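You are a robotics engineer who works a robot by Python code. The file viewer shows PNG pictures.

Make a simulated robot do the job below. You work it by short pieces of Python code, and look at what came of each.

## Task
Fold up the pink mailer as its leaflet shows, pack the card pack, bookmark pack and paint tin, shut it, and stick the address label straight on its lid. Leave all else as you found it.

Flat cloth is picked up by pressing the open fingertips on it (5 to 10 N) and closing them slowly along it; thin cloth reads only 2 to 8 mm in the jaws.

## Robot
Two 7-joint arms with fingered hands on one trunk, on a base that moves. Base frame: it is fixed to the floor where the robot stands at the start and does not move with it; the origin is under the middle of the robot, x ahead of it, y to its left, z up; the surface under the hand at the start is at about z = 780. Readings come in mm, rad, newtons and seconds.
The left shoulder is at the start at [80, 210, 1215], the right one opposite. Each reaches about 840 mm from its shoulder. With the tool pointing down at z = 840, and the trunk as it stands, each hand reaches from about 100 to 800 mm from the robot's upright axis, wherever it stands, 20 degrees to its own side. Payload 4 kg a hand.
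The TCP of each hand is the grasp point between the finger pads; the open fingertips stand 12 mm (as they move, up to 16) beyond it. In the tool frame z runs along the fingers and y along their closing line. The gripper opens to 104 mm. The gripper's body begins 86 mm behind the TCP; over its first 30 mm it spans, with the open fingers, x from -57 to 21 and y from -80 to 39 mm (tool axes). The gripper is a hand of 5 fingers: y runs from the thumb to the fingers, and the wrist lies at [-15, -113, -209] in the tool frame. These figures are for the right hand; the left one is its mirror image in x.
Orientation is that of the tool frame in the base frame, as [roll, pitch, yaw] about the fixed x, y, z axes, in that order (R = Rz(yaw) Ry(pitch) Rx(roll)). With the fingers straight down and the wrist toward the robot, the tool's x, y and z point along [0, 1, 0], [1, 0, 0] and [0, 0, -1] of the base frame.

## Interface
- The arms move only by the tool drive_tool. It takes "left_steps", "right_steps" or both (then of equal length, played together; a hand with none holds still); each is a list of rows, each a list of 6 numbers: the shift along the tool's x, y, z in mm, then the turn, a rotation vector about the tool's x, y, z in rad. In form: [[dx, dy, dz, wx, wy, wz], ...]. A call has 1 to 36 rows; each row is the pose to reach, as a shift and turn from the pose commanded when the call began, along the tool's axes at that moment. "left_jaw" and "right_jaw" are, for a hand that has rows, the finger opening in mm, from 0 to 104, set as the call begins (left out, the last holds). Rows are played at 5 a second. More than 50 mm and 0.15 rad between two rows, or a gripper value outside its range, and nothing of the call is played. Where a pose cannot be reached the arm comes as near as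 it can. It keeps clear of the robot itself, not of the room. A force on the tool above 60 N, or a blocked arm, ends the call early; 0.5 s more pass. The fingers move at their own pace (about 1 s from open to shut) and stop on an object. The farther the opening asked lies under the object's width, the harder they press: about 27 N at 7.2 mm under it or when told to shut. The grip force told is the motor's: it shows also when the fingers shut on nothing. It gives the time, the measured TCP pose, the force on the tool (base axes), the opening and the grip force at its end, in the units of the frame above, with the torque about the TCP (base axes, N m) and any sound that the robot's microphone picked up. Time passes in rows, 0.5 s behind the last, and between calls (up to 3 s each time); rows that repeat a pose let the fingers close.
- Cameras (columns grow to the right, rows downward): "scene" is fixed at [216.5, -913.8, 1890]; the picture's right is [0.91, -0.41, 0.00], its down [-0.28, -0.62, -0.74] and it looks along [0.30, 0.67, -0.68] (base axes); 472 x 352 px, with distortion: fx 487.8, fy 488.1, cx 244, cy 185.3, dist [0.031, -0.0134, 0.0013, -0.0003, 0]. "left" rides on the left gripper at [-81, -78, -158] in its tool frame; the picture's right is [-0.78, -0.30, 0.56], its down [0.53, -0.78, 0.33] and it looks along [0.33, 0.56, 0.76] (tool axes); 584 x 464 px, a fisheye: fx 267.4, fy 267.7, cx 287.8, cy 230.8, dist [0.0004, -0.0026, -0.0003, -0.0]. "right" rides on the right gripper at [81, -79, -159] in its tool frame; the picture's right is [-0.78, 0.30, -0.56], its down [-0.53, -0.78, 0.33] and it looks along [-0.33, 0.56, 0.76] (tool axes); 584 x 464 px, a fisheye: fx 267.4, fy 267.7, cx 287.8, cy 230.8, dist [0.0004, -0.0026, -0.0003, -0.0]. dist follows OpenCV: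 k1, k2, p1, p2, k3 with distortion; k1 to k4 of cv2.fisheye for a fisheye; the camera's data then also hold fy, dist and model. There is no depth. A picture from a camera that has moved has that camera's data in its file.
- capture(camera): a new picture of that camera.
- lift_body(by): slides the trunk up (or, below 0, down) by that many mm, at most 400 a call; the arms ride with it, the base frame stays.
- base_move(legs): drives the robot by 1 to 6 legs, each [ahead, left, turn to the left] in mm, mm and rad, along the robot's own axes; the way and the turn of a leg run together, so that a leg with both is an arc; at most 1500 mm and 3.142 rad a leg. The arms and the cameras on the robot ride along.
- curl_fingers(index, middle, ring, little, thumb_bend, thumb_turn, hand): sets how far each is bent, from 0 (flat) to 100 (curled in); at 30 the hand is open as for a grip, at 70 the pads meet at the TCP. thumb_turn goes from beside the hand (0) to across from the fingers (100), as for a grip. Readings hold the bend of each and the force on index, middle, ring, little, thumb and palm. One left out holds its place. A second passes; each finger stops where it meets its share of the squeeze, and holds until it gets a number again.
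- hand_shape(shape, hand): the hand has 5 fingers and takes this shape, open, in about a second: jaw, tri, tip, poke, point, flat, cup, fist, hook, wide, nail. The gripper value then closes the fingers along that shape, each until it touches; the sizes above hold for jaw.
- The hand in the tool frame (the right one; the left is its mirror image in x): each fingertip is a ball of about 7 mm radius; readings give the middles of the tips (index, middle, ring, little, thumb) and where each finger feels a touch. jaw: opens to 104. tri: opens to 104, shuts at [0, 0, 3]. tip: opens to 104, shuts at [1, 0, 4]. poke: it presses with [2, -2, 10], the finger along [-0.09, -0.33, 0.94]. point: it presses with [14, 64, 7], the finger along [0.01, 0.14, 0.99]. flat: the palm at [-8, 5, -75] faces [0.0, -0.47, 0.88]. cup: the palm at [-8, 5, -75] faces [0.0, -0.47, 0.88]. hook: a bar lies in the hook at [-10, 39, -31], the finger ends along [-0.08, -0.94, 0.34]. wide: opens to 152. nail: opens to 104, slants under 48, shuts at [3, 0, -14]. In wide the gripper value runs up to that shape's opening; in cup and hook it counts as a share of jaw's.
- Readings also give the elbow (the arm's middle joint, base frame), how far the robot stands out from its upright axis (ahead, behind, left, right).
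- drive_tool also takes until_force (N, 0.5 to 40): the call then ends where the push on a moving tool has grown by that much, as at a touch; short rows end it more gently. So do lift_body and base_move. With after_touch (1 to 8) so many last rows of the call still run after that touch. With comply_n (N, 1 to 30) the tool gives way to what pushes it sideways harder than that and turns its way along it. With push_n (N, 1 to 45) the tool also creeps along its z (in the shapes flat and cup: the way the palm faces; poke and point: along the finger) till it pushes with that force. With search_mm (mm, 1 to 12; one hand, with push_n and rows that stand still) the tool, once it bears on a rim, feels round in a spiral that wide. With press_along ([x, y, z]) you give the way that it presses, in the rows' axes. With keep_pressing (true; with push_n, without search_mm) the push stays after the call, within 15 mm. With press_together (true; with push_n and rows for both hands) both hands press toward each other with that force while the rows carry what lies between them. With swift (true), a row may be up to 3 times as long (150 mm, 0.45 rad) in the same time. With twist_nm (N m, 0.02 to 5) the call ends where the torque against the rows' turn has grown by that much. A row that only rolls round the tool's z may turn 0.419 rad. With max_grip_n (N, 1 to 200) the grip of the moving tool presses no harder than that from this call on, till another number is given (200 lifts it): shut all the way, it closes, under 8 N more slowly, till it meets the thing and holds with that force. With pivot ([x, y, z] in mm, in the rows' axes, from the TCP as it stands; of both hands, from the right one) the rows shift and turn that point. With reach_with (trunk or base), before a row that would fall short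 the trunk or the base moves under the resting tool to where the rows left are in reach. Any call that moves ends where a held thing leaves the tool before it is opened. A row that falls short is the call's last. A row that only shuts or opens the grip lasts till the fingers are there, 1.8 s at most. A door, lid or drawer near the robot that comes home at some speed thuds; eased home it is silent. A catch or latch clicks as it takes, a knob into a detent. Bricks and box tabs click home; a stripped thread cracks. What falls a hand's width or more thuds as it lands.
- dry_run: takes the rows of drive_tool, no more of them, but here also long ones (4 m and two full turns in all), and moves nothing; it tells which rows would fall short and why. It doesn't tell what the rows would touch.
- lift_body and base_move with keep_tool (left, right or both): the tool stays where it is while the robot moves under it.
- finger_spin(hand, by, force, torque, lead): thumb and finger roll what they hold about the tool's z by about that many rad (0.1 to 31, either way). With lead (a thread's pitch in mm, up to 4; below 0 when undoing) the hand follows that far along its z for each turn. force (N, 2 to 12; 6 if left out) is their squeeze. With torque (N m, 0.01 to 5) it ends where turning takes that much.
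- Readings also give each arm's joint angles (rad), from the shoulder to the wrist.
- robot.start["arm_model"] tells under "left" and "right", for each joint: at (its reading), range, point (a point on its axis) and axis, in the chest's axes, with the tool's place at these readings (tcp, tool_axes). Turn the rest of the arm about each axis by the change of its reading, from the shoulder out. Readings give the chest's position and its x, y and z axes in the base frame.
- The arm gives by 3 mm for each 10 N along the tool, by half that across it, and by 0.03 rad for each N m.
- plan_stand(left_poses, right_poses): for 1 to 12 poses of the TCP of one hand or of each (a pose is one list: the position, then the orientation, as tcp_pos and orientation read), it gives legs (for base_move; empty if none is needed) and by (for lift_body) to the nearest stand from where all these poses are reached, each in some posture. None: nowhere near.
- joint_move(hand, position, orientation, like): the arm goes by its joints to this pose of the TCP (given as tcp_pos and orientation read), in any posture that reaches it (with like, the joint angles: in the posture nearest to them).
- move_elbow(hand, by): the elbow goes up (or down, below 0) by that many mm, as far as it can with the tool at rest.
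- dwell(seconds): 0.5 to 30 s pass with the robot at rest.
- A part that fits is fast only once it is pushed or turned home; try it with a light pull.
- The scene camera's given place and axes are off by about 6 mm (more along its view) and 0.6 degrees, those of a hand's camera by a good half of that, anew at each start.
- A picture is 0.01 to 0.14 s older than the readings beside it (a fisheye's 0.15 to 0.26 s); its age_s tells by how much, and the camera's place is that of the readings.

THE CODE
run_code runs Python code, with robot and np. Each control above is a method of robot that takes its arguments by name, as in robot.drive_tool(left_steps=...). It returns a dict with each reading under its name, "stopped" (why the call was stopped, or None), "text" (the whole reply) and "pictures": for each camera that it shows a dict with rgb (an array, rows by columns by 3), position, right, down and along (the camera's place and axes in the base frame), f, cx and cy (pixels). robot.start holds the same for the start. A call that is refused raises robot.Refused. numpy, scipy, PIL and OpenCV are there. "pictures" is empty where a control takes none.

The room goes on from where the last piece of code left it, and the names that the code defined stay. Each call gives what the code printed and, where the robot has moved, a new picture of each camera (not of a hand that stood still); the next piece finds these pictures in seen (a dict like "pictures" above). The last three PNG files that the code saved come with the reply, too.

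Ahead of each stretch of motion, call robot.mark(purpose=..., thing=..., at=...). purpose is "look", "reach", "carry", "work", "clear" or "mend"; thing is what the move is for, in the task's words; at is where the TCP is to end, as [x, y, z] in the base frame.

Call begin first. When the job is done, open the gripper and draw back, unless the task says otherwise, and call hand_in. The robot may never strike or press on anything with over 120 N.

Request:
begin()

```text
The code runs in /workdir/runs/start0.
clock: 0.0
left_tcp_pos: [398.1, 566.2, 1028.9]
left_orientation: [-3.14, 0.004, 1.573]
left_contact_force: [-0.5, 0.5, -0.4]
left_torque: [0.02, -0.01, -0.01]
left_finger_gap: 103.7
left_grasp_force: 0.1
left_shape: jaw
left_bend: [30.0, 30.0, 30.0, 30.0, 30.0, 97.0]
left_finger forces: [0.0, 0.0, 0.1, 0.1, 0.0, 0.1]
left_fingertips: [[-5.9, 57.9, 2.3], [11.1, 59.3, 4.4], [28.1, 59.4, 0.8], [43.3, 57.3, -19.2], [-0.3, -59.1, 2.2]]
left_joint angles: [1.478, 1.011, -0.635, 1.452, 1.059, -1.677, -0.49]
left_elbow: [90.9, 455.0, 1041.0]
right_tcp_pos: [593.2, -159.5, 1016.2]
right_orientation: [-3.139, 0.001, 1.571]
right_contact_force: [0.4, 0.7, -0.6]
right_torque: [0.02, -0.06, -0.01]
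right_finger_gap: 103.8
right_grasp_force: 0.1
right_shape: jaw
right_bend: [30.0, 30.0, 30.0, 30.0, 30.0, 97.0]
right_finger forces: [0.1, 0.0, 0.0, 0.0, 0.1, 0.0]
right_fingertips: [[5.9, 58.1, 3.1], [-11.0, 59.1, 3.3], [-28.3, 59.1, 0.5], [-43.4, 57.0, -18.3], [-0.3, -59.3, 2.1]]
right_joint angles: [-0.054, 0.819, -0.049, 1.56, -0.024, -1.735, 0.087]
right_elbow: [286.1, -201.1, 995.9]
trunk travel left (down, up): [-590.0, 250.0]
robot x, y, heading: [-1.1, 1.9, 0.001]
stands out: [669.0, 270.0, 630.0, 276.0]
chest position: [2.0, 2.1, 1214.5]
chest axes: [[1.0, 0.0, -0.0023], [0.0, 1.0, -0.0013], [0.0023, 0.0013, 1.0]]
at 0 s; pictures: scene, right, left
```

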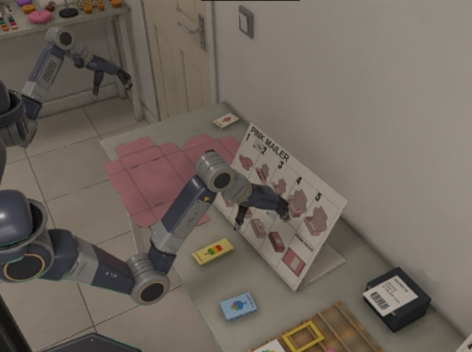

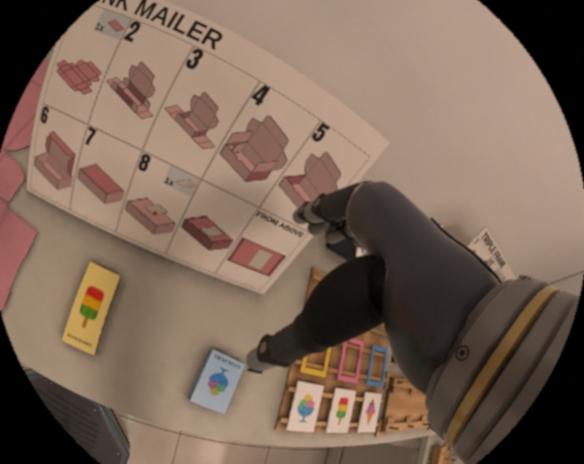

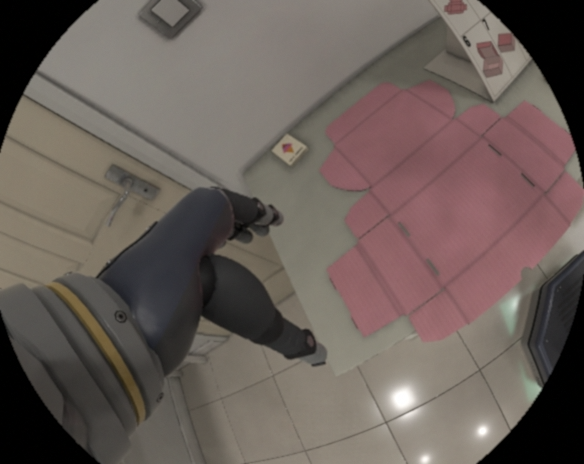

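```python
import cv2, os, json
from PIL import Image
print(robot.start.keys())
print({k:(v if k!='rgb' else v.shape) for k,v in robot.start['pictures']['right'].items()})
print({k:(v if k!='rgb' else v.shape) for k,v in robot.start['pictures']['scene'].items()})
print(robot.start['arm_model'])
def save(a,name,s=1,crop=None):
    if crop is not None:
        x0,y0,x1,y1=crop; a=a[y0:y1,x0:x1]
    if s!=1: a=cv2.resize(a,None,fx=s,fy=s,interpolation=cv2.INTER_CUBIC)
    Image.fromarray(a).save(name)
P0=robot.start['pictures']
save(P0['right']['rgb'],'a.png',4,(20,0,400,310))
save(P0['scene']['rgb'],'b.png',3)
save(P0['left']['rgb'],'c.png',4,(250,0,584,360))
```

```text
dict_keys(['stopped', 'text', 'clock', 'left_tcp_pos', 'left_orientation', 'left_contact_force', 'left_torque', 'left_finger_gap', 'left_grasp_force', 'left_shape', 'left_bend', 'left_finger forces', 'left_fingertips', 'left_joint angles', 'left_elbow', 'right_tcp_pos', 'right_orientation', 'right_contact_force', 'right_torque', 'right_finger_gap', 'right_grasp_force', 'right_shape', 'right_bend', 'right_finger forces', 'right_fingertips', 'right_joint angles', 'right_elbow', 'trunk travel left (down, up)', 'robot x, y, heading', 'stands out', 'chest position', 'chest axes', 'pictures', 'arm_model'])
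{'position': array([ 513.4,  -77.7, 1176.7]), 'right': array([ 0.2968, -0.7754,  0.5574]), 'down': array([-0.7765, -0.5357, -0.3318]), 'along': array([ 0.5559, -0.3343, -0.7611]), 'f': 267.4, 'cx': 287.8, 'cy': 230.8, 'fy': 267.7, 'dist': array([ 0.0004, -0.0026, -0.0003, -0.    ]), 'model': 'fisheye', 'age_s': 0.174, 'rgb': (464, 584, 3)}
{'position': array([ 216.5, -913.8, 1890. ]), 'right': array([ 0.9125, -0.409 ,  0.    ]), 'down': array([-0.2764, -0.6167, -0.7371]), 'along': array([ 0.3015,  0.6726, -0.6758]), 'f': 487.8, 'cx': 244.0, 'cy': 185.3, 'fy': 488.1, 'dist': array([ 0.031 , -0.0134,  0.0013, -0.0003,  0.    ]), 'model': 'radial', 'age_s': 0.028, 'rgb': (352, 472, 3)}
{'left': {'at': [1.47847, 1.01055, -0.636, 1.45124, 1.05872, -1.67709, -0.49096], 'range': [[-1.8675, 1.8675], [-1.15192, 2.16421], [-2.56563, 2.56563], [0.03491, 2.56563], [-2.86234, 2.86234], [-2.00713, 2.00713], [-3.00197, 3.00197]], 'point': [[77.0, 208.3, 70.6], [77.1, 208.4, 0.6], [84.3, 284.4, -47.2], [88.4, 454.3, -172.1], [149.2, 483.3, -100.9], [278.6, 578.8, 24.7], [320.9, 578.9, -31.1]], 'axis': [[-0.0023, -0.0013, 1.0], [0.9957, -0.0922, 0.0022], [-0.0793, -0.8442, 0.53], [0.7731, -0.3878, -0.5019], [-0.6342, -0.468, -0.6154], [0.3756, -0.8823, 0.2838], [-0.6047, -0.0012, 0.7964]], 'slides': [False, False, False, False, False, False, False], 'tcp': [392.8, 564.1, -184.2], 'tool_axes': [[-0.0001, 1.0, 0.0014], [1.0, 0.0001, 0.0036], [0.0036, 0.0014, -1.0]]}, 'right': {'at': [-0.05341, 0.81821, -0.04887, 1.5612, -0.02409, -1.73433, 0.08657], 'range': [[-1.8675, 1.8675], [-1.15192, 2.16421], [-2.56563, 2.56563], [0.03491, 2.56563], [-2.86234, 2.86234], [-2.00713, 2.00713], [-3.00197, 3.00197]], 'point': [[77.0, -211.7, 70.0], [77.2, -211.6, 0.0], [142.9, -208.0, -61.4], [282.8, -201.3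, -219.1], [334.0, -194.0, -135.8], [473.6, -176.7, 11.9], [515.9, -176.6, -43.9]], 'axis': [[0.0023, 0.0013, -1.0], [0.0534, -0.9986, -0.0012], [0.7305, 0.0399, -0.6818], [0.0866, -0.9956, 0.0345], [0.6844, 0.0846, 0.7242], [0.0691, -0.9963, 0.0512], [0.6047, 0.001, -0.7965]], 'slides': [False, False, False, False, False, False, False], 'tcp': [587.8, -161.4, -196.9], 'tool_axes': [[-0.0002, 1.0, 0.0012], [1.0, 0.0002, 0.0036], [0.0036, 0.0012, -1.0]]}}
at 0 s; pictures: a.png, b.png, c.png
```

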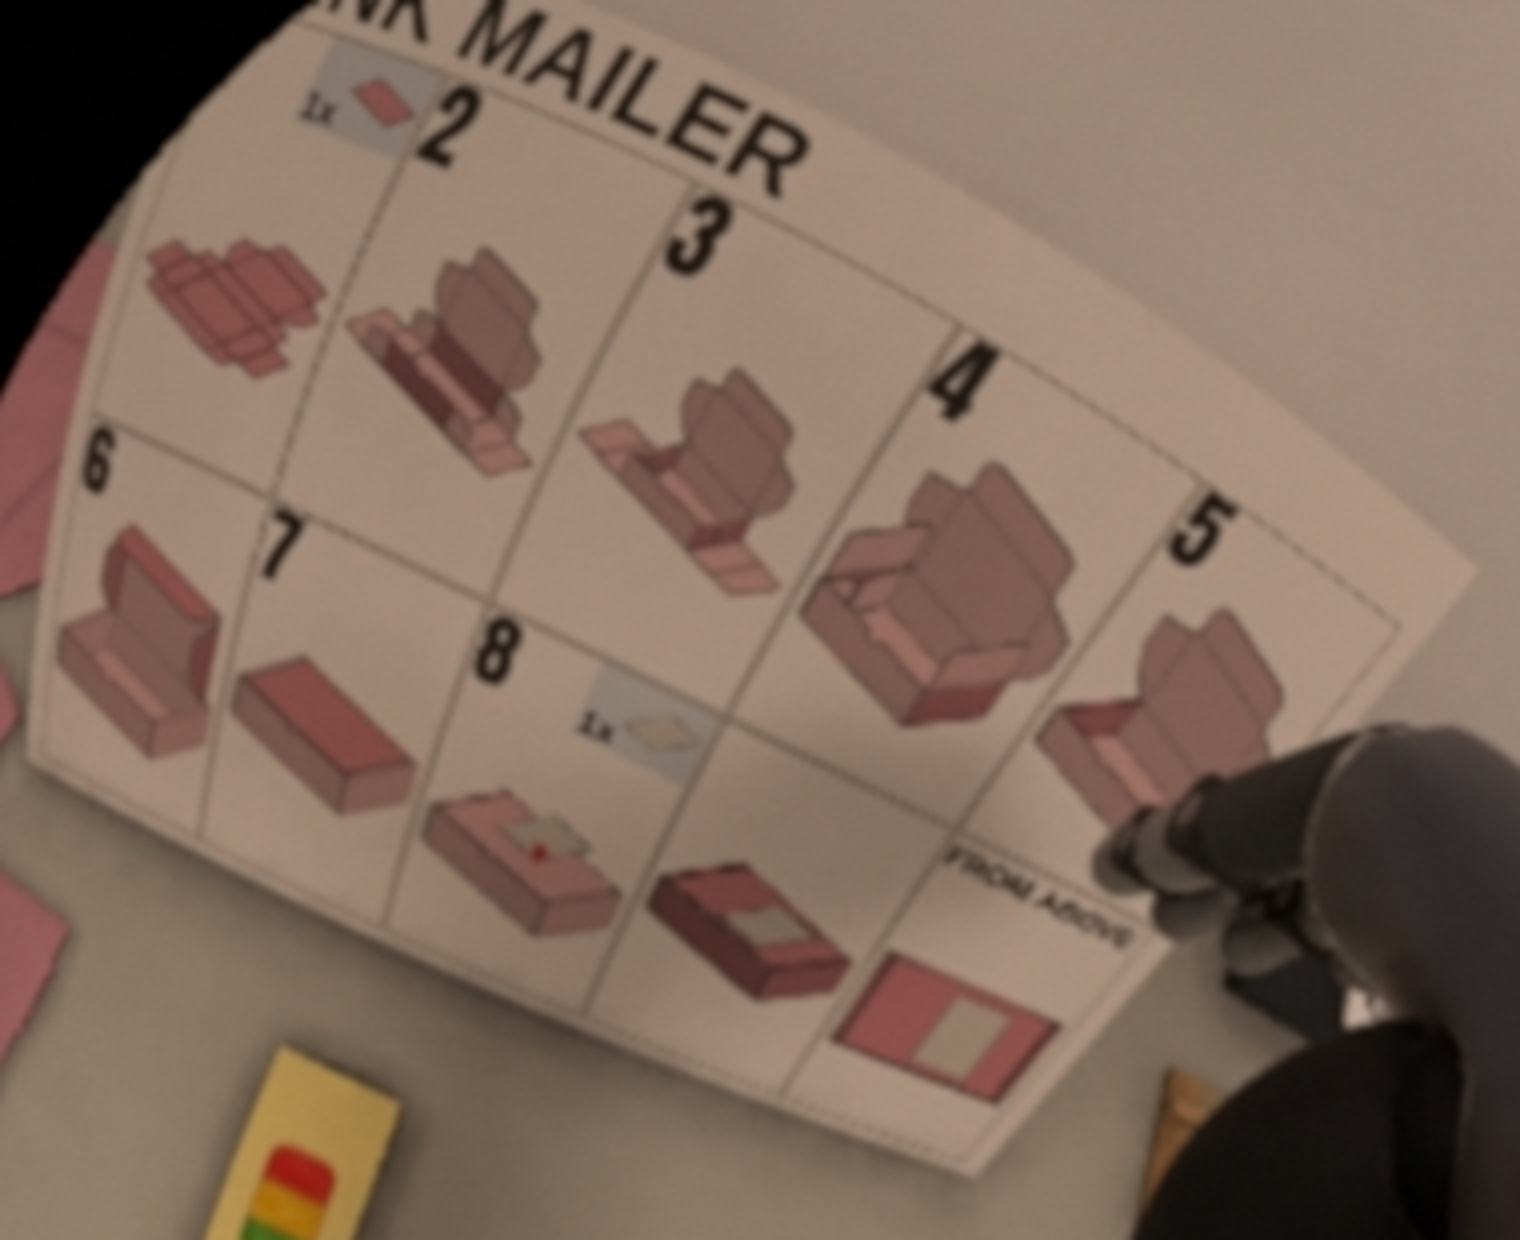

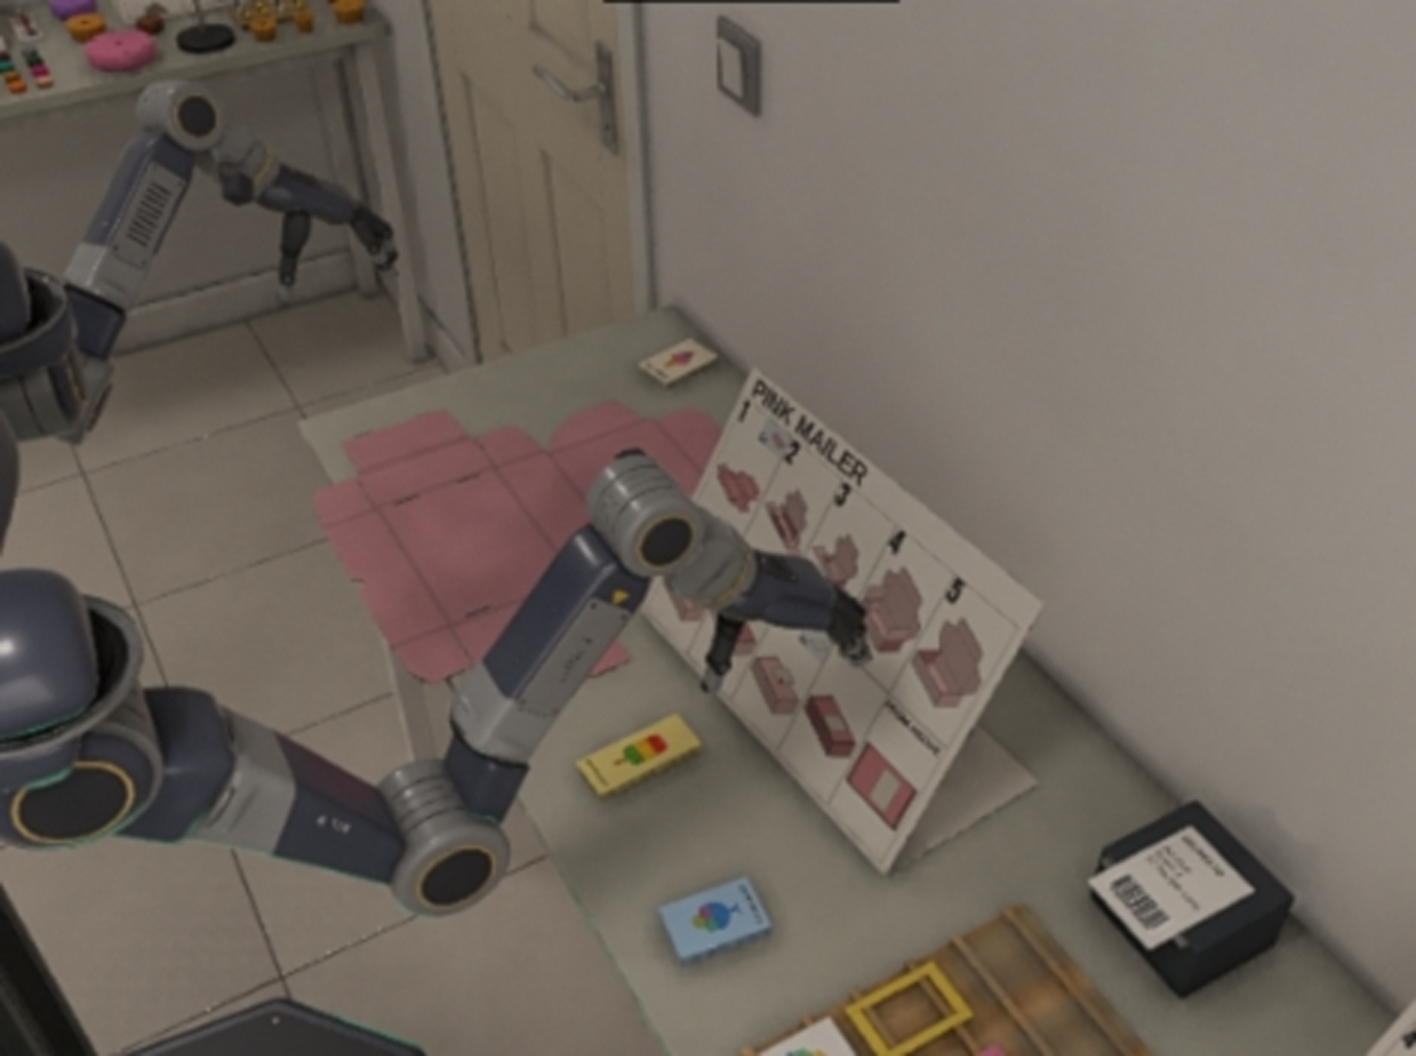

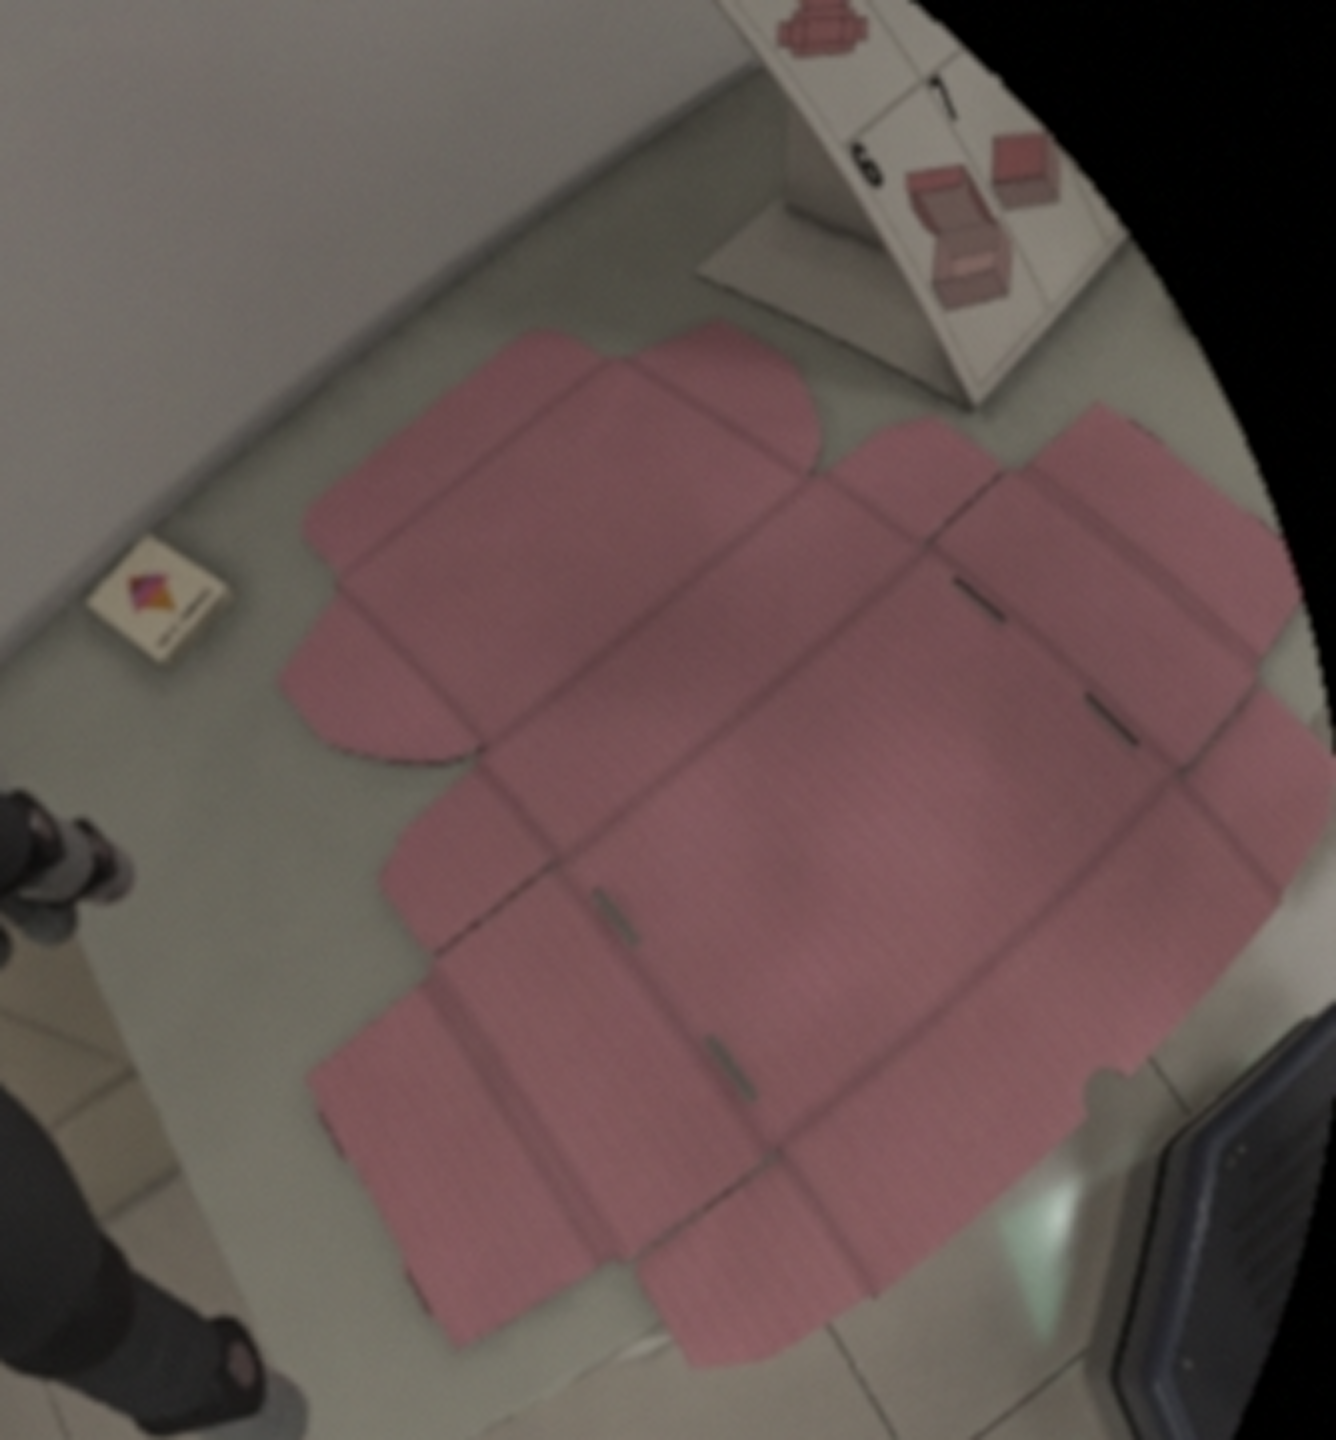

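```python
from scipy.spatial.transform import Rotation as Rot
def proj(c,P):
    P=np.asarray(P,float); d=P-np.array(c['position'])
    x=d@np.array(c['right']); y=d@np.array(c['down']); z=d@np.array(c['along'])
    k=c['dist']
    if c['model']=='fisheye':
        r=np.hypot(x,y); th=np.arctan2(r,z)
        td=th*(1+k[0]*th**2+k[1]*th**4+k[2]*th**6+k[3]*th**8)
        s=td/np.maximum(r,1e-9)
        u=c['f']*x*s+c['cx']; v=c['fy']*y*s+c['cy']
    else:
        z=np.where(z>1,z,1e-3)
        a=x/z;b=y/z;r2=np.minimum(a*a+b*b,2)
        g=1+k[0]*r2+k[1]*r2**2+k[4]*r2**3
        u=c['f']*(a*g+2*k[2]*a*b+k[3]*(r2+2*a*a))+c['cx']
        v=c['fy']*(b*g+k[2]*(r2+2*b*b)+2*k[3]*a*b)+c['cy']
    return np.stack([u,v],-1)
def ray(c,u,v):
    k=c['dist']
    a=(u-c['cx'])/c['f'];b=(v-c['cy'])/c['fy']
    if c['model']=='fisheye':
        td=np.hypot(a,b);th=td
        for i in range(10): th=td/(1+k[0]*th**2+k[1]*th**4+k[2]*th**6+k[3]*th**8)
        d=np.array([np.sin(th)*a/max(td,1e-9),np.sin(th)*b/max(td,1e-9),np.cos(th)])
    else:
        p=cv2.undistortPoints(np.array([[[u,v]]],float),np.array([[c['f'],0,c['cx']],[0,c['fy'],c['cy']],[0,0,1]]),np.array(k))[0,0]
        d=np.array([p[0],p[1],1]);d/=np.linalg.norm(d)
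    return d[0]*np.array(c['right'])+d[1]*np.array(c['down'])+d[2]*np.array(c['along'])
def hit(c,u,v,z=780):
    d=ray(c,u,v);p=np.array(c['position']);return p+d*(z-p[2])/d[2]
def tri(obs):
    A=np.zeros((3,3));b=np.zeros(3)
    for c,u,v in obs:
        d=ray(c,u,v);M=np.eye(3)-np.outer(d,d);A+=M;b+=M@np.array(c['position'])
    X=np.linalg.solve(A,b)
    return X,[np.round(proj(c,X)-[u,v],1) for c,u,v in obs]
def ortho(c,x0,x1,y0,y1,z=780,s=2,grid=50,name=None,gain=1.3):
    # picture: up = +x, left = +y
    xs=np.arange(x1,x0,-1/s);ys=np.arange(y1,y0,-1/s)
    X,Y=np.meshgrid(xs,ys,indexing='ij')
    uv=proj(c,np.stack([X,Y,np.full_like(X,z)],-1)).astype(np.float32)
    im=cv2.remap(c['rgb'],uv[...,0],uv[...,1],cv2.INTER_CUBIC)
    im=np.clip(im.astype(float)*gain,0,255).astype(np.uint8)
    if grid:
        ov=im.copy()
        for x in np.arange(np.ceil(x0/grid)*grid,x1,grid):
            r=int(round((x1-x)*s));cv2.line(ov,(0,r),(im.shape[1],r),(0,255,255),1)
        for y in np.arange(np.ceil(y0/grid)*grid,y1,grid):
            q=int(round((y1-y)*s));cv2.line(ov,(q,0),(q,im.shape[0]),(0,255,255),1)
        im=cv2.addWeighted(im,0.75,ov,0.25,0)
        for x in np.arange(np.ceil(x0/grid)*grid,x1,grid):
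            r=int(round((x1-x)*s));cv2.putText(im,str(int(x)),(2,r-2),0,0.45,(255,255,0),1)
        for y in np.arange(np.ceil(y0/grid)*grid,y1,grid):
            q=int(round((y1-y)*s));cv2.putText(im,str(int(y)),(q+2,12),0,0.45,(255,255,0),1)
    if name: Image.fromarray(im).save(name)
    return im
ortho(P0['left'],250,900,50,750,name='a.png');
ortho(P0['scene'],250,1000,-600,750,s=1.2,name='b.png');
ortho(P0['right'],250,1000,-800,300,s=1.4,name='c.png');
```

```text
at 0 s; pictures: a.png, b.png, c.png
```

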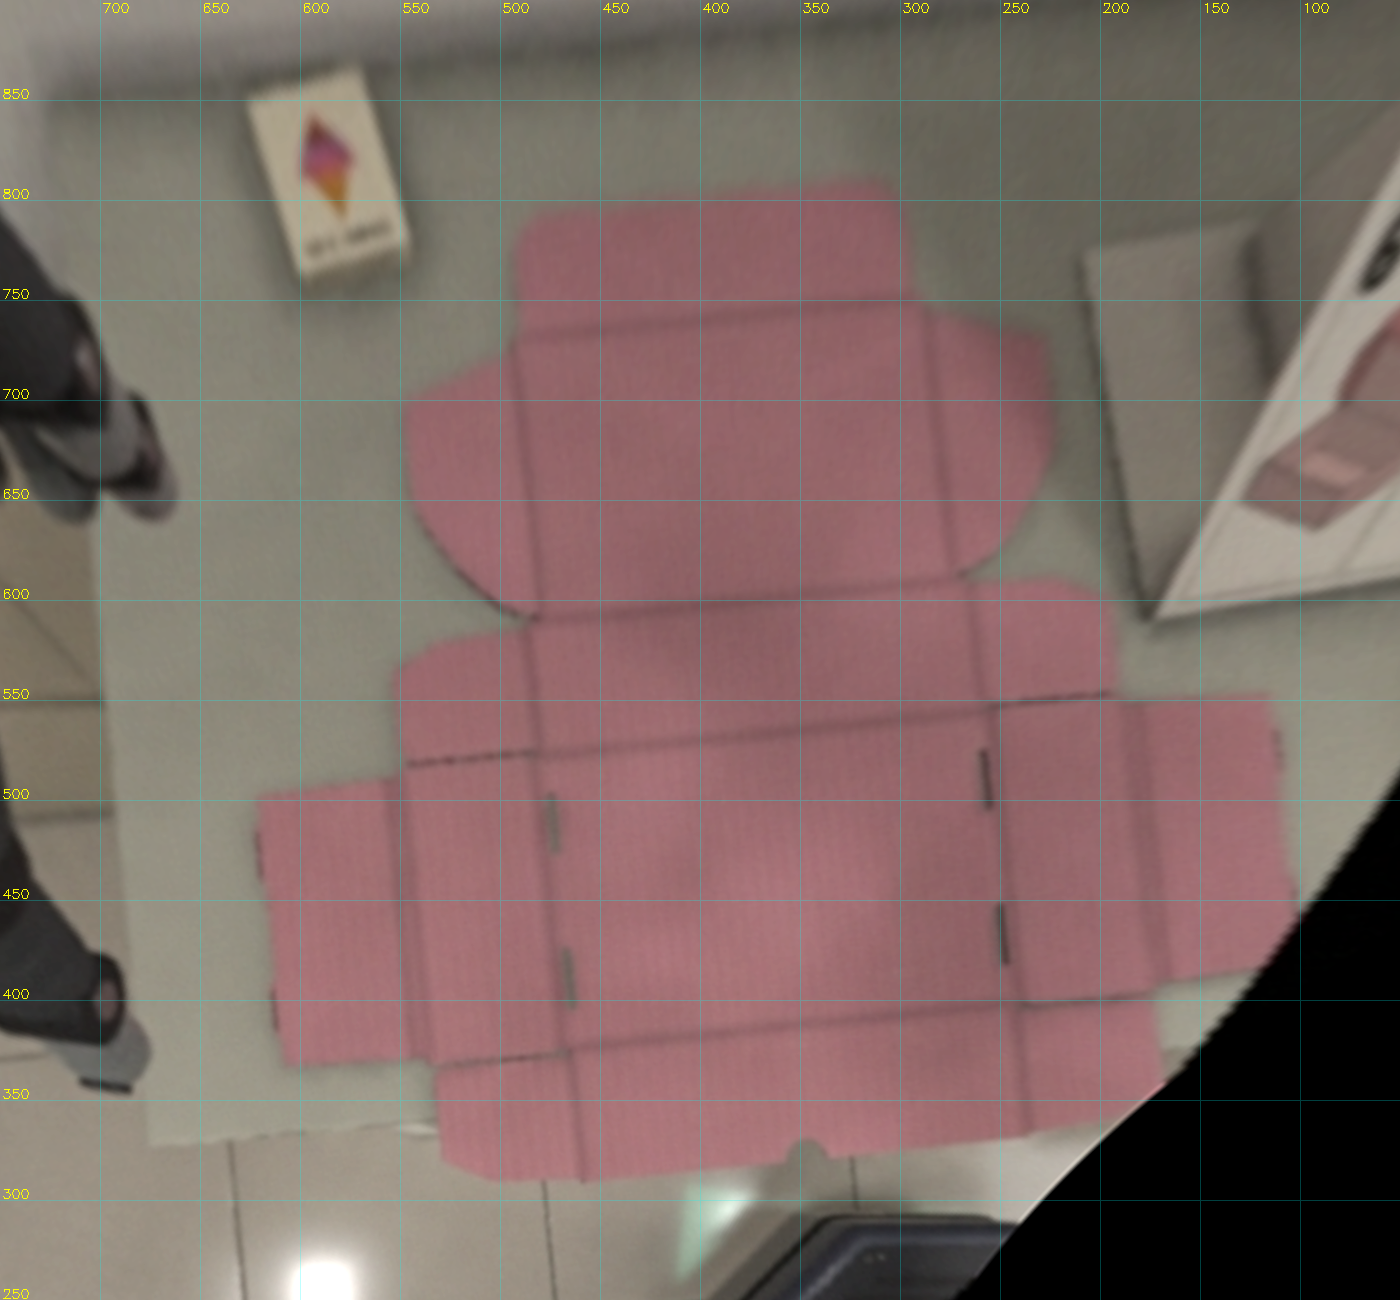

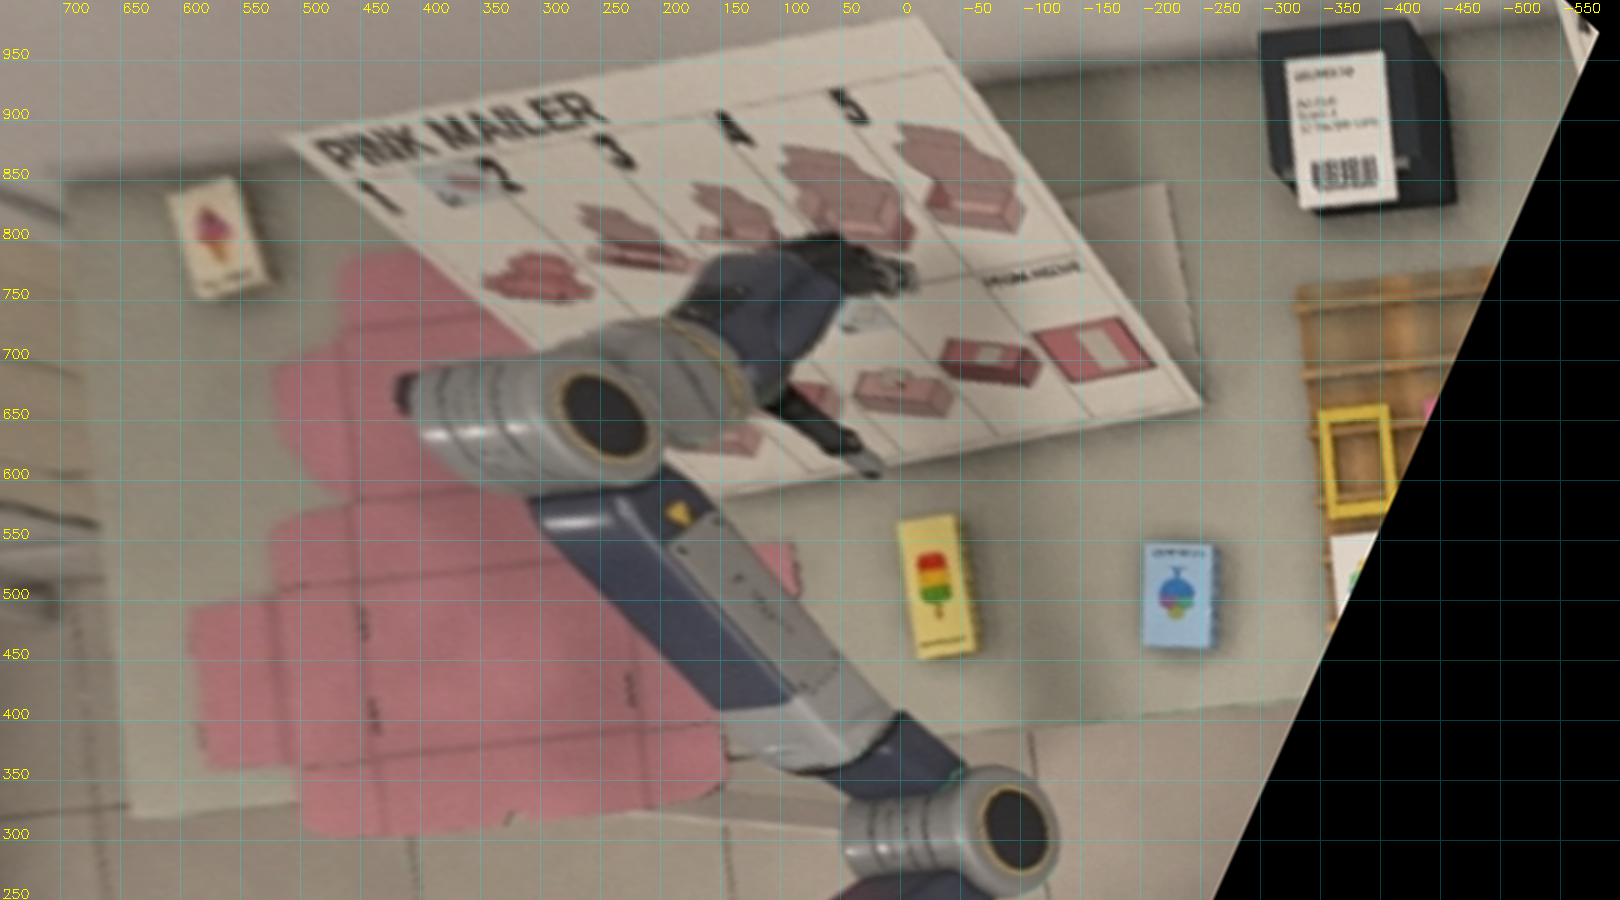

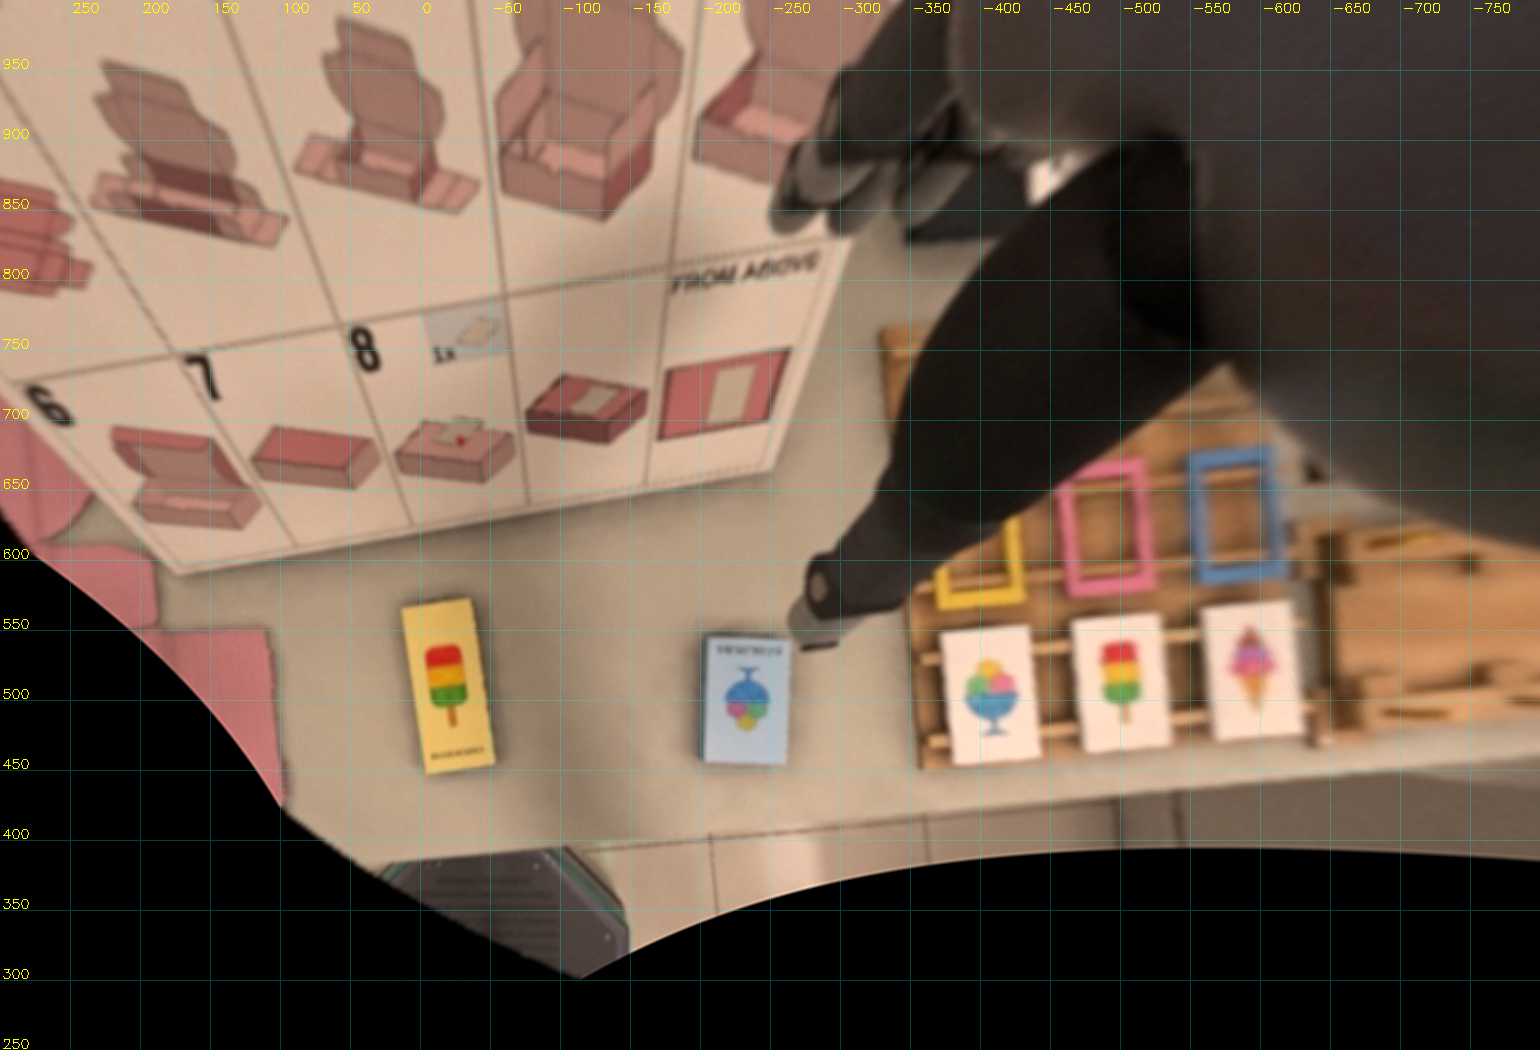

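```python
def cap(cam,n=4):
    cs=[robot.capture(camera=cam)['pictures'][cam] for i in range(n)]
    c=dict(cs[-1]); c['rgb']=np.clip(np.mean([k['rgb'].astype(float) for k in cs],0)+.5,0,255).astype(np.uint8); return c
cR=cap('right',8); cS=cap('scene',8); cL=cap('left',8)
# leaflet plane
BL=hit(cR,30/4+20,760/4); BR=hit(cR,975/4+20,1175/4)
TR,e=tri([(cR,1475/4+20,568/4),(cS,1042/3,603/3)])
print(BL,BR,TR,e)
def plane_view(c,O,U,V,w,h,s,name=None,gain=1.3):
    a=np.arange(0,w,1/s);b=np.arange(0,h,1/s)
    A,B=np.meshgrid(a,b)
    uv=proj(c,np.array(O)+A[...,None]*np.array(U)+B[...,None]*np.array(V)).astype(np.float32)
    im=cv2.remap(c['rgb'],uv[...,0],uv[...,1],cv2.INTER_LANCZOS4)
    im=np.clip(im.astype(float)*gain,0,255).astype(np.uint8)
    if name: Image.fromarray(im).save(name)
    return im
U=(BR-BL);W=np.linalg.norm(U);U/=W;V=BR-TR;V-=U*(V@U);H=np.linalg.norm(V);V/=H
print(W,H)
im=plane_view(cR,BL-V*H,U,V,W,H,4,gain=1.4)
im=cv2.addWeighted(im,1.8,cv2.GaussianBlur(im,(0,0),5),-0.8,0)
Image.fromarray(im).save('a.png')
im=plane_view(cS,BL-V*H,U,V,W,H,3,'b.png',gain=1.4)
print(robot.capture(camera='scene')['clock'])
```

```text
[590.09102475 171.22218618 780.        ] [ 665.52679681 -251.91666742  780.        ] [ 809.37789946 -223.50788384 1044.7011801 ] [array([-1.2,  4.2]), array([ 0.7, -2.2])]
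429.8104758283051 302.58802325223434
Traceback (most recent call last):
  File "code3", line 24, in <module>
    print(robot.capture(camera='scene')['clock'])
          ~~~~~~~~~~~~~~~~~~~~~~~~~~~~~^^^^^^^^^
KeyError: 'clock'
at 0 s; pictures: a.png, b.png
```

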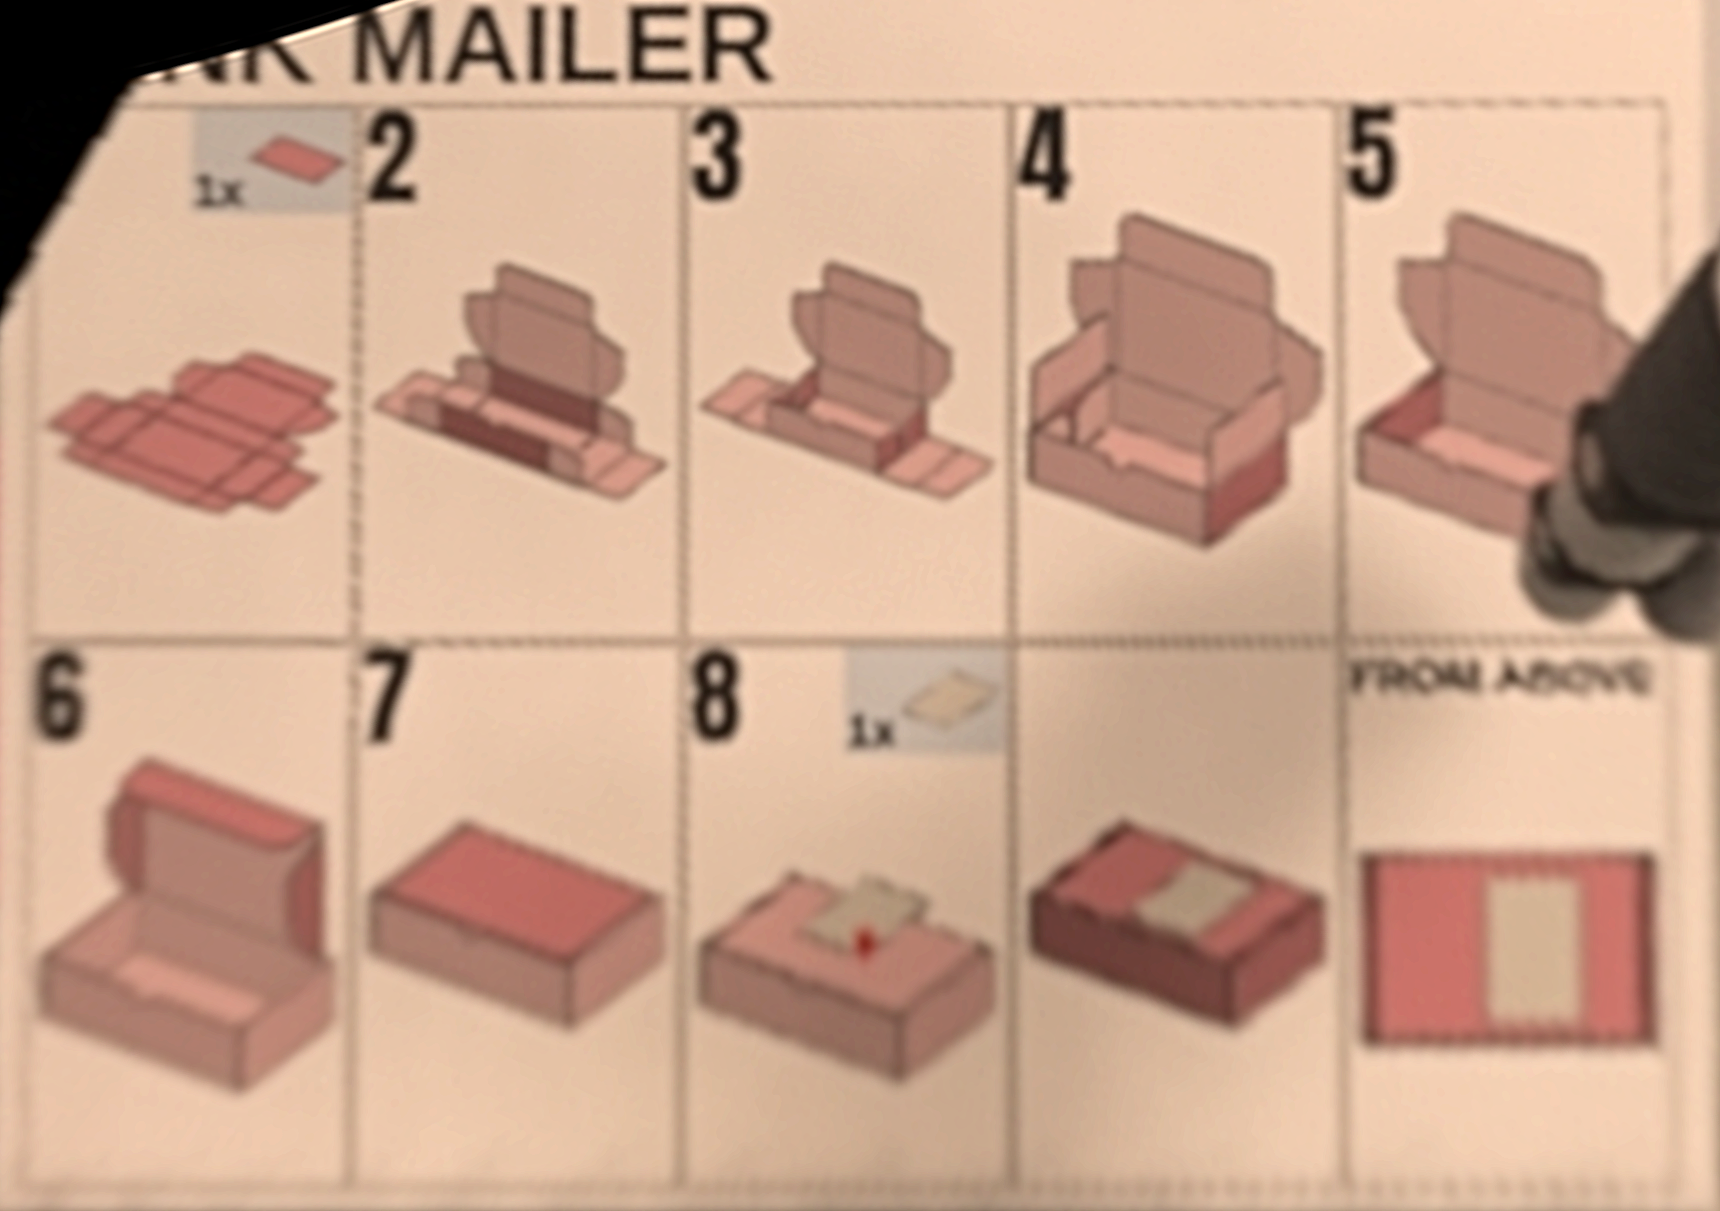

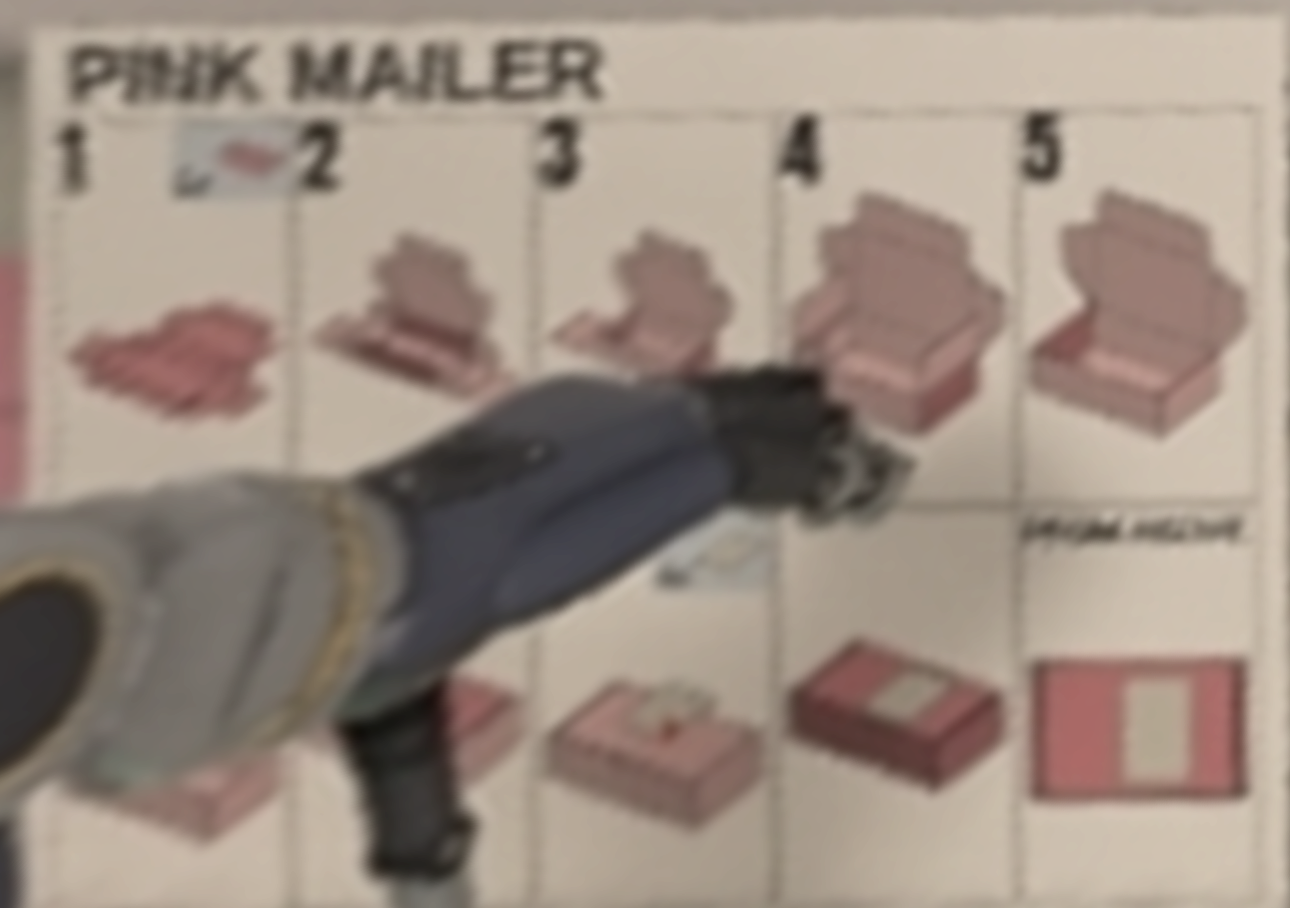

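```python
robot.mark(purpose='reach',thing='pink mailer',at=[590,211,1016])
r=robot.base_move(legs=[[0,310,0.101]],keep_tool='left')
print(r['text'])
```

```text
clock: 6.6
left_tcp_pos: [397.7, 564.9, 1028.5]
left_orientation: [-3.142, 0.006, 1.572]
left_contact_force: [0.5, -0.1, 0.1]
left_torque: [0.01, 0.03, -0.01]
left_finger_gap: 103.7
left_grasp_force: 0.0
left_shape: jaw
left_bend: [30.0, 30.0, 30.0, 30.0, 30.0, 97.0]
left_finger forces: [0.0, 0.0, 0.1, 0.1, 0.0, 0.1]
left_fingertips: [[-5.9, 57.9, 2.3], [11.1, 59.3, 4.4], [28.1, 59.4, 0.8], [43.3, 57.3, -19.2], [-0.3, -59.1, 2.2]]
left_joint angles: [0.927, 0.867, -0.941, 2.168, 0.723, -1.848, 0.478]
left_elbow: [141.3, 719.8, 1011.9]
right_tcp_pos: [589.7, 209.3, 1016.3]
right_orientation: [-3.14, 0.002, 1.675]
right_contact_force: [0.7, 0.1, 0.0]
right_torque: [0.01, -0.02, 0.02]
right_finger_gap: 103.8
right_grasp_force: 0.2
right_shape: jaw
right_bend: [30.0, 30.0, 30.0, 30.0, 30.0, 97.0]
right_finger forces: [0.0, 0.0, 0.1, 0.1, 0.1, 0.0]
right_fingertips: [[5.9, 58.1, 3.1], [-11.0, 59.1, 3.3], [-28.3, 59.1, 0.5], [-43.4, 57.0, -18.3], [-0.3, -59.3, 2.1]]
right_joint angles: [-0.054, 0.819, -0.049, 1.562, -0.024, -1.737, 0.087]
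right_elbow: [289.6, 137.0, 995.4]
trunk travel left (down, up): [-590.0, 250.0]
robot x, y, heading: [-12.5, 302.9, 0.11]
stands out: [669.0, 270.0, 471.0, 277.0]
chest position: [-12.2, 306.8, 1216.1]
chest axes: [[0.9947, 0.1029, -0.0027], [-0.1029, 0.9947, -0.0004], [0.0026, 0.0007, 1.0]]
at 7 s; pictures: scene, right
```

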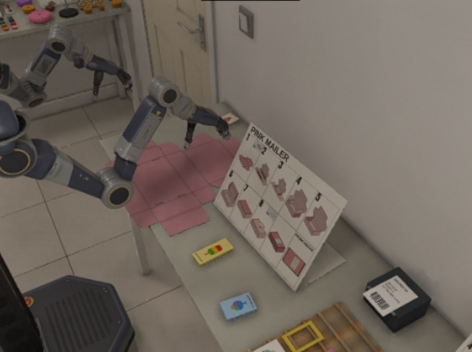

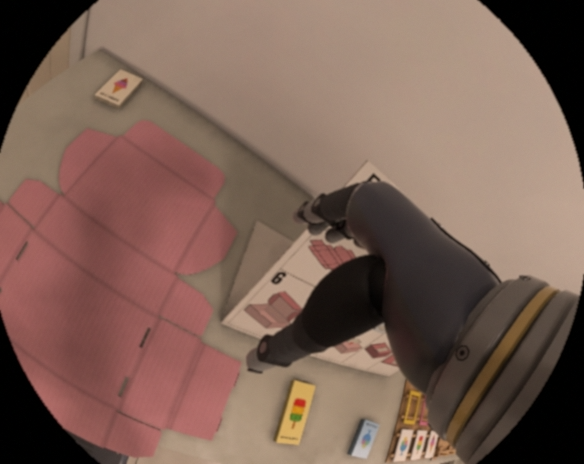

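```python
cR1=cap('right',8); cL1=cap('left',8); cS1=cap('scene',8)
print(cR1['position'],cL1['position'])
a=ortho(cR1,280,880,50,700,s=2.2,name='a.png');
b=ortho(cL1,280,880,50,700,s=2.2,name='b.png');
save(cS1['rgb'],'c.png',8,(90,90,270,250))
```

```text
[ 505.9  281.2 1175.1] [ 318.8  484.9 1187.5]
at 7 s; pictures: a.png, b.png, c.png
```

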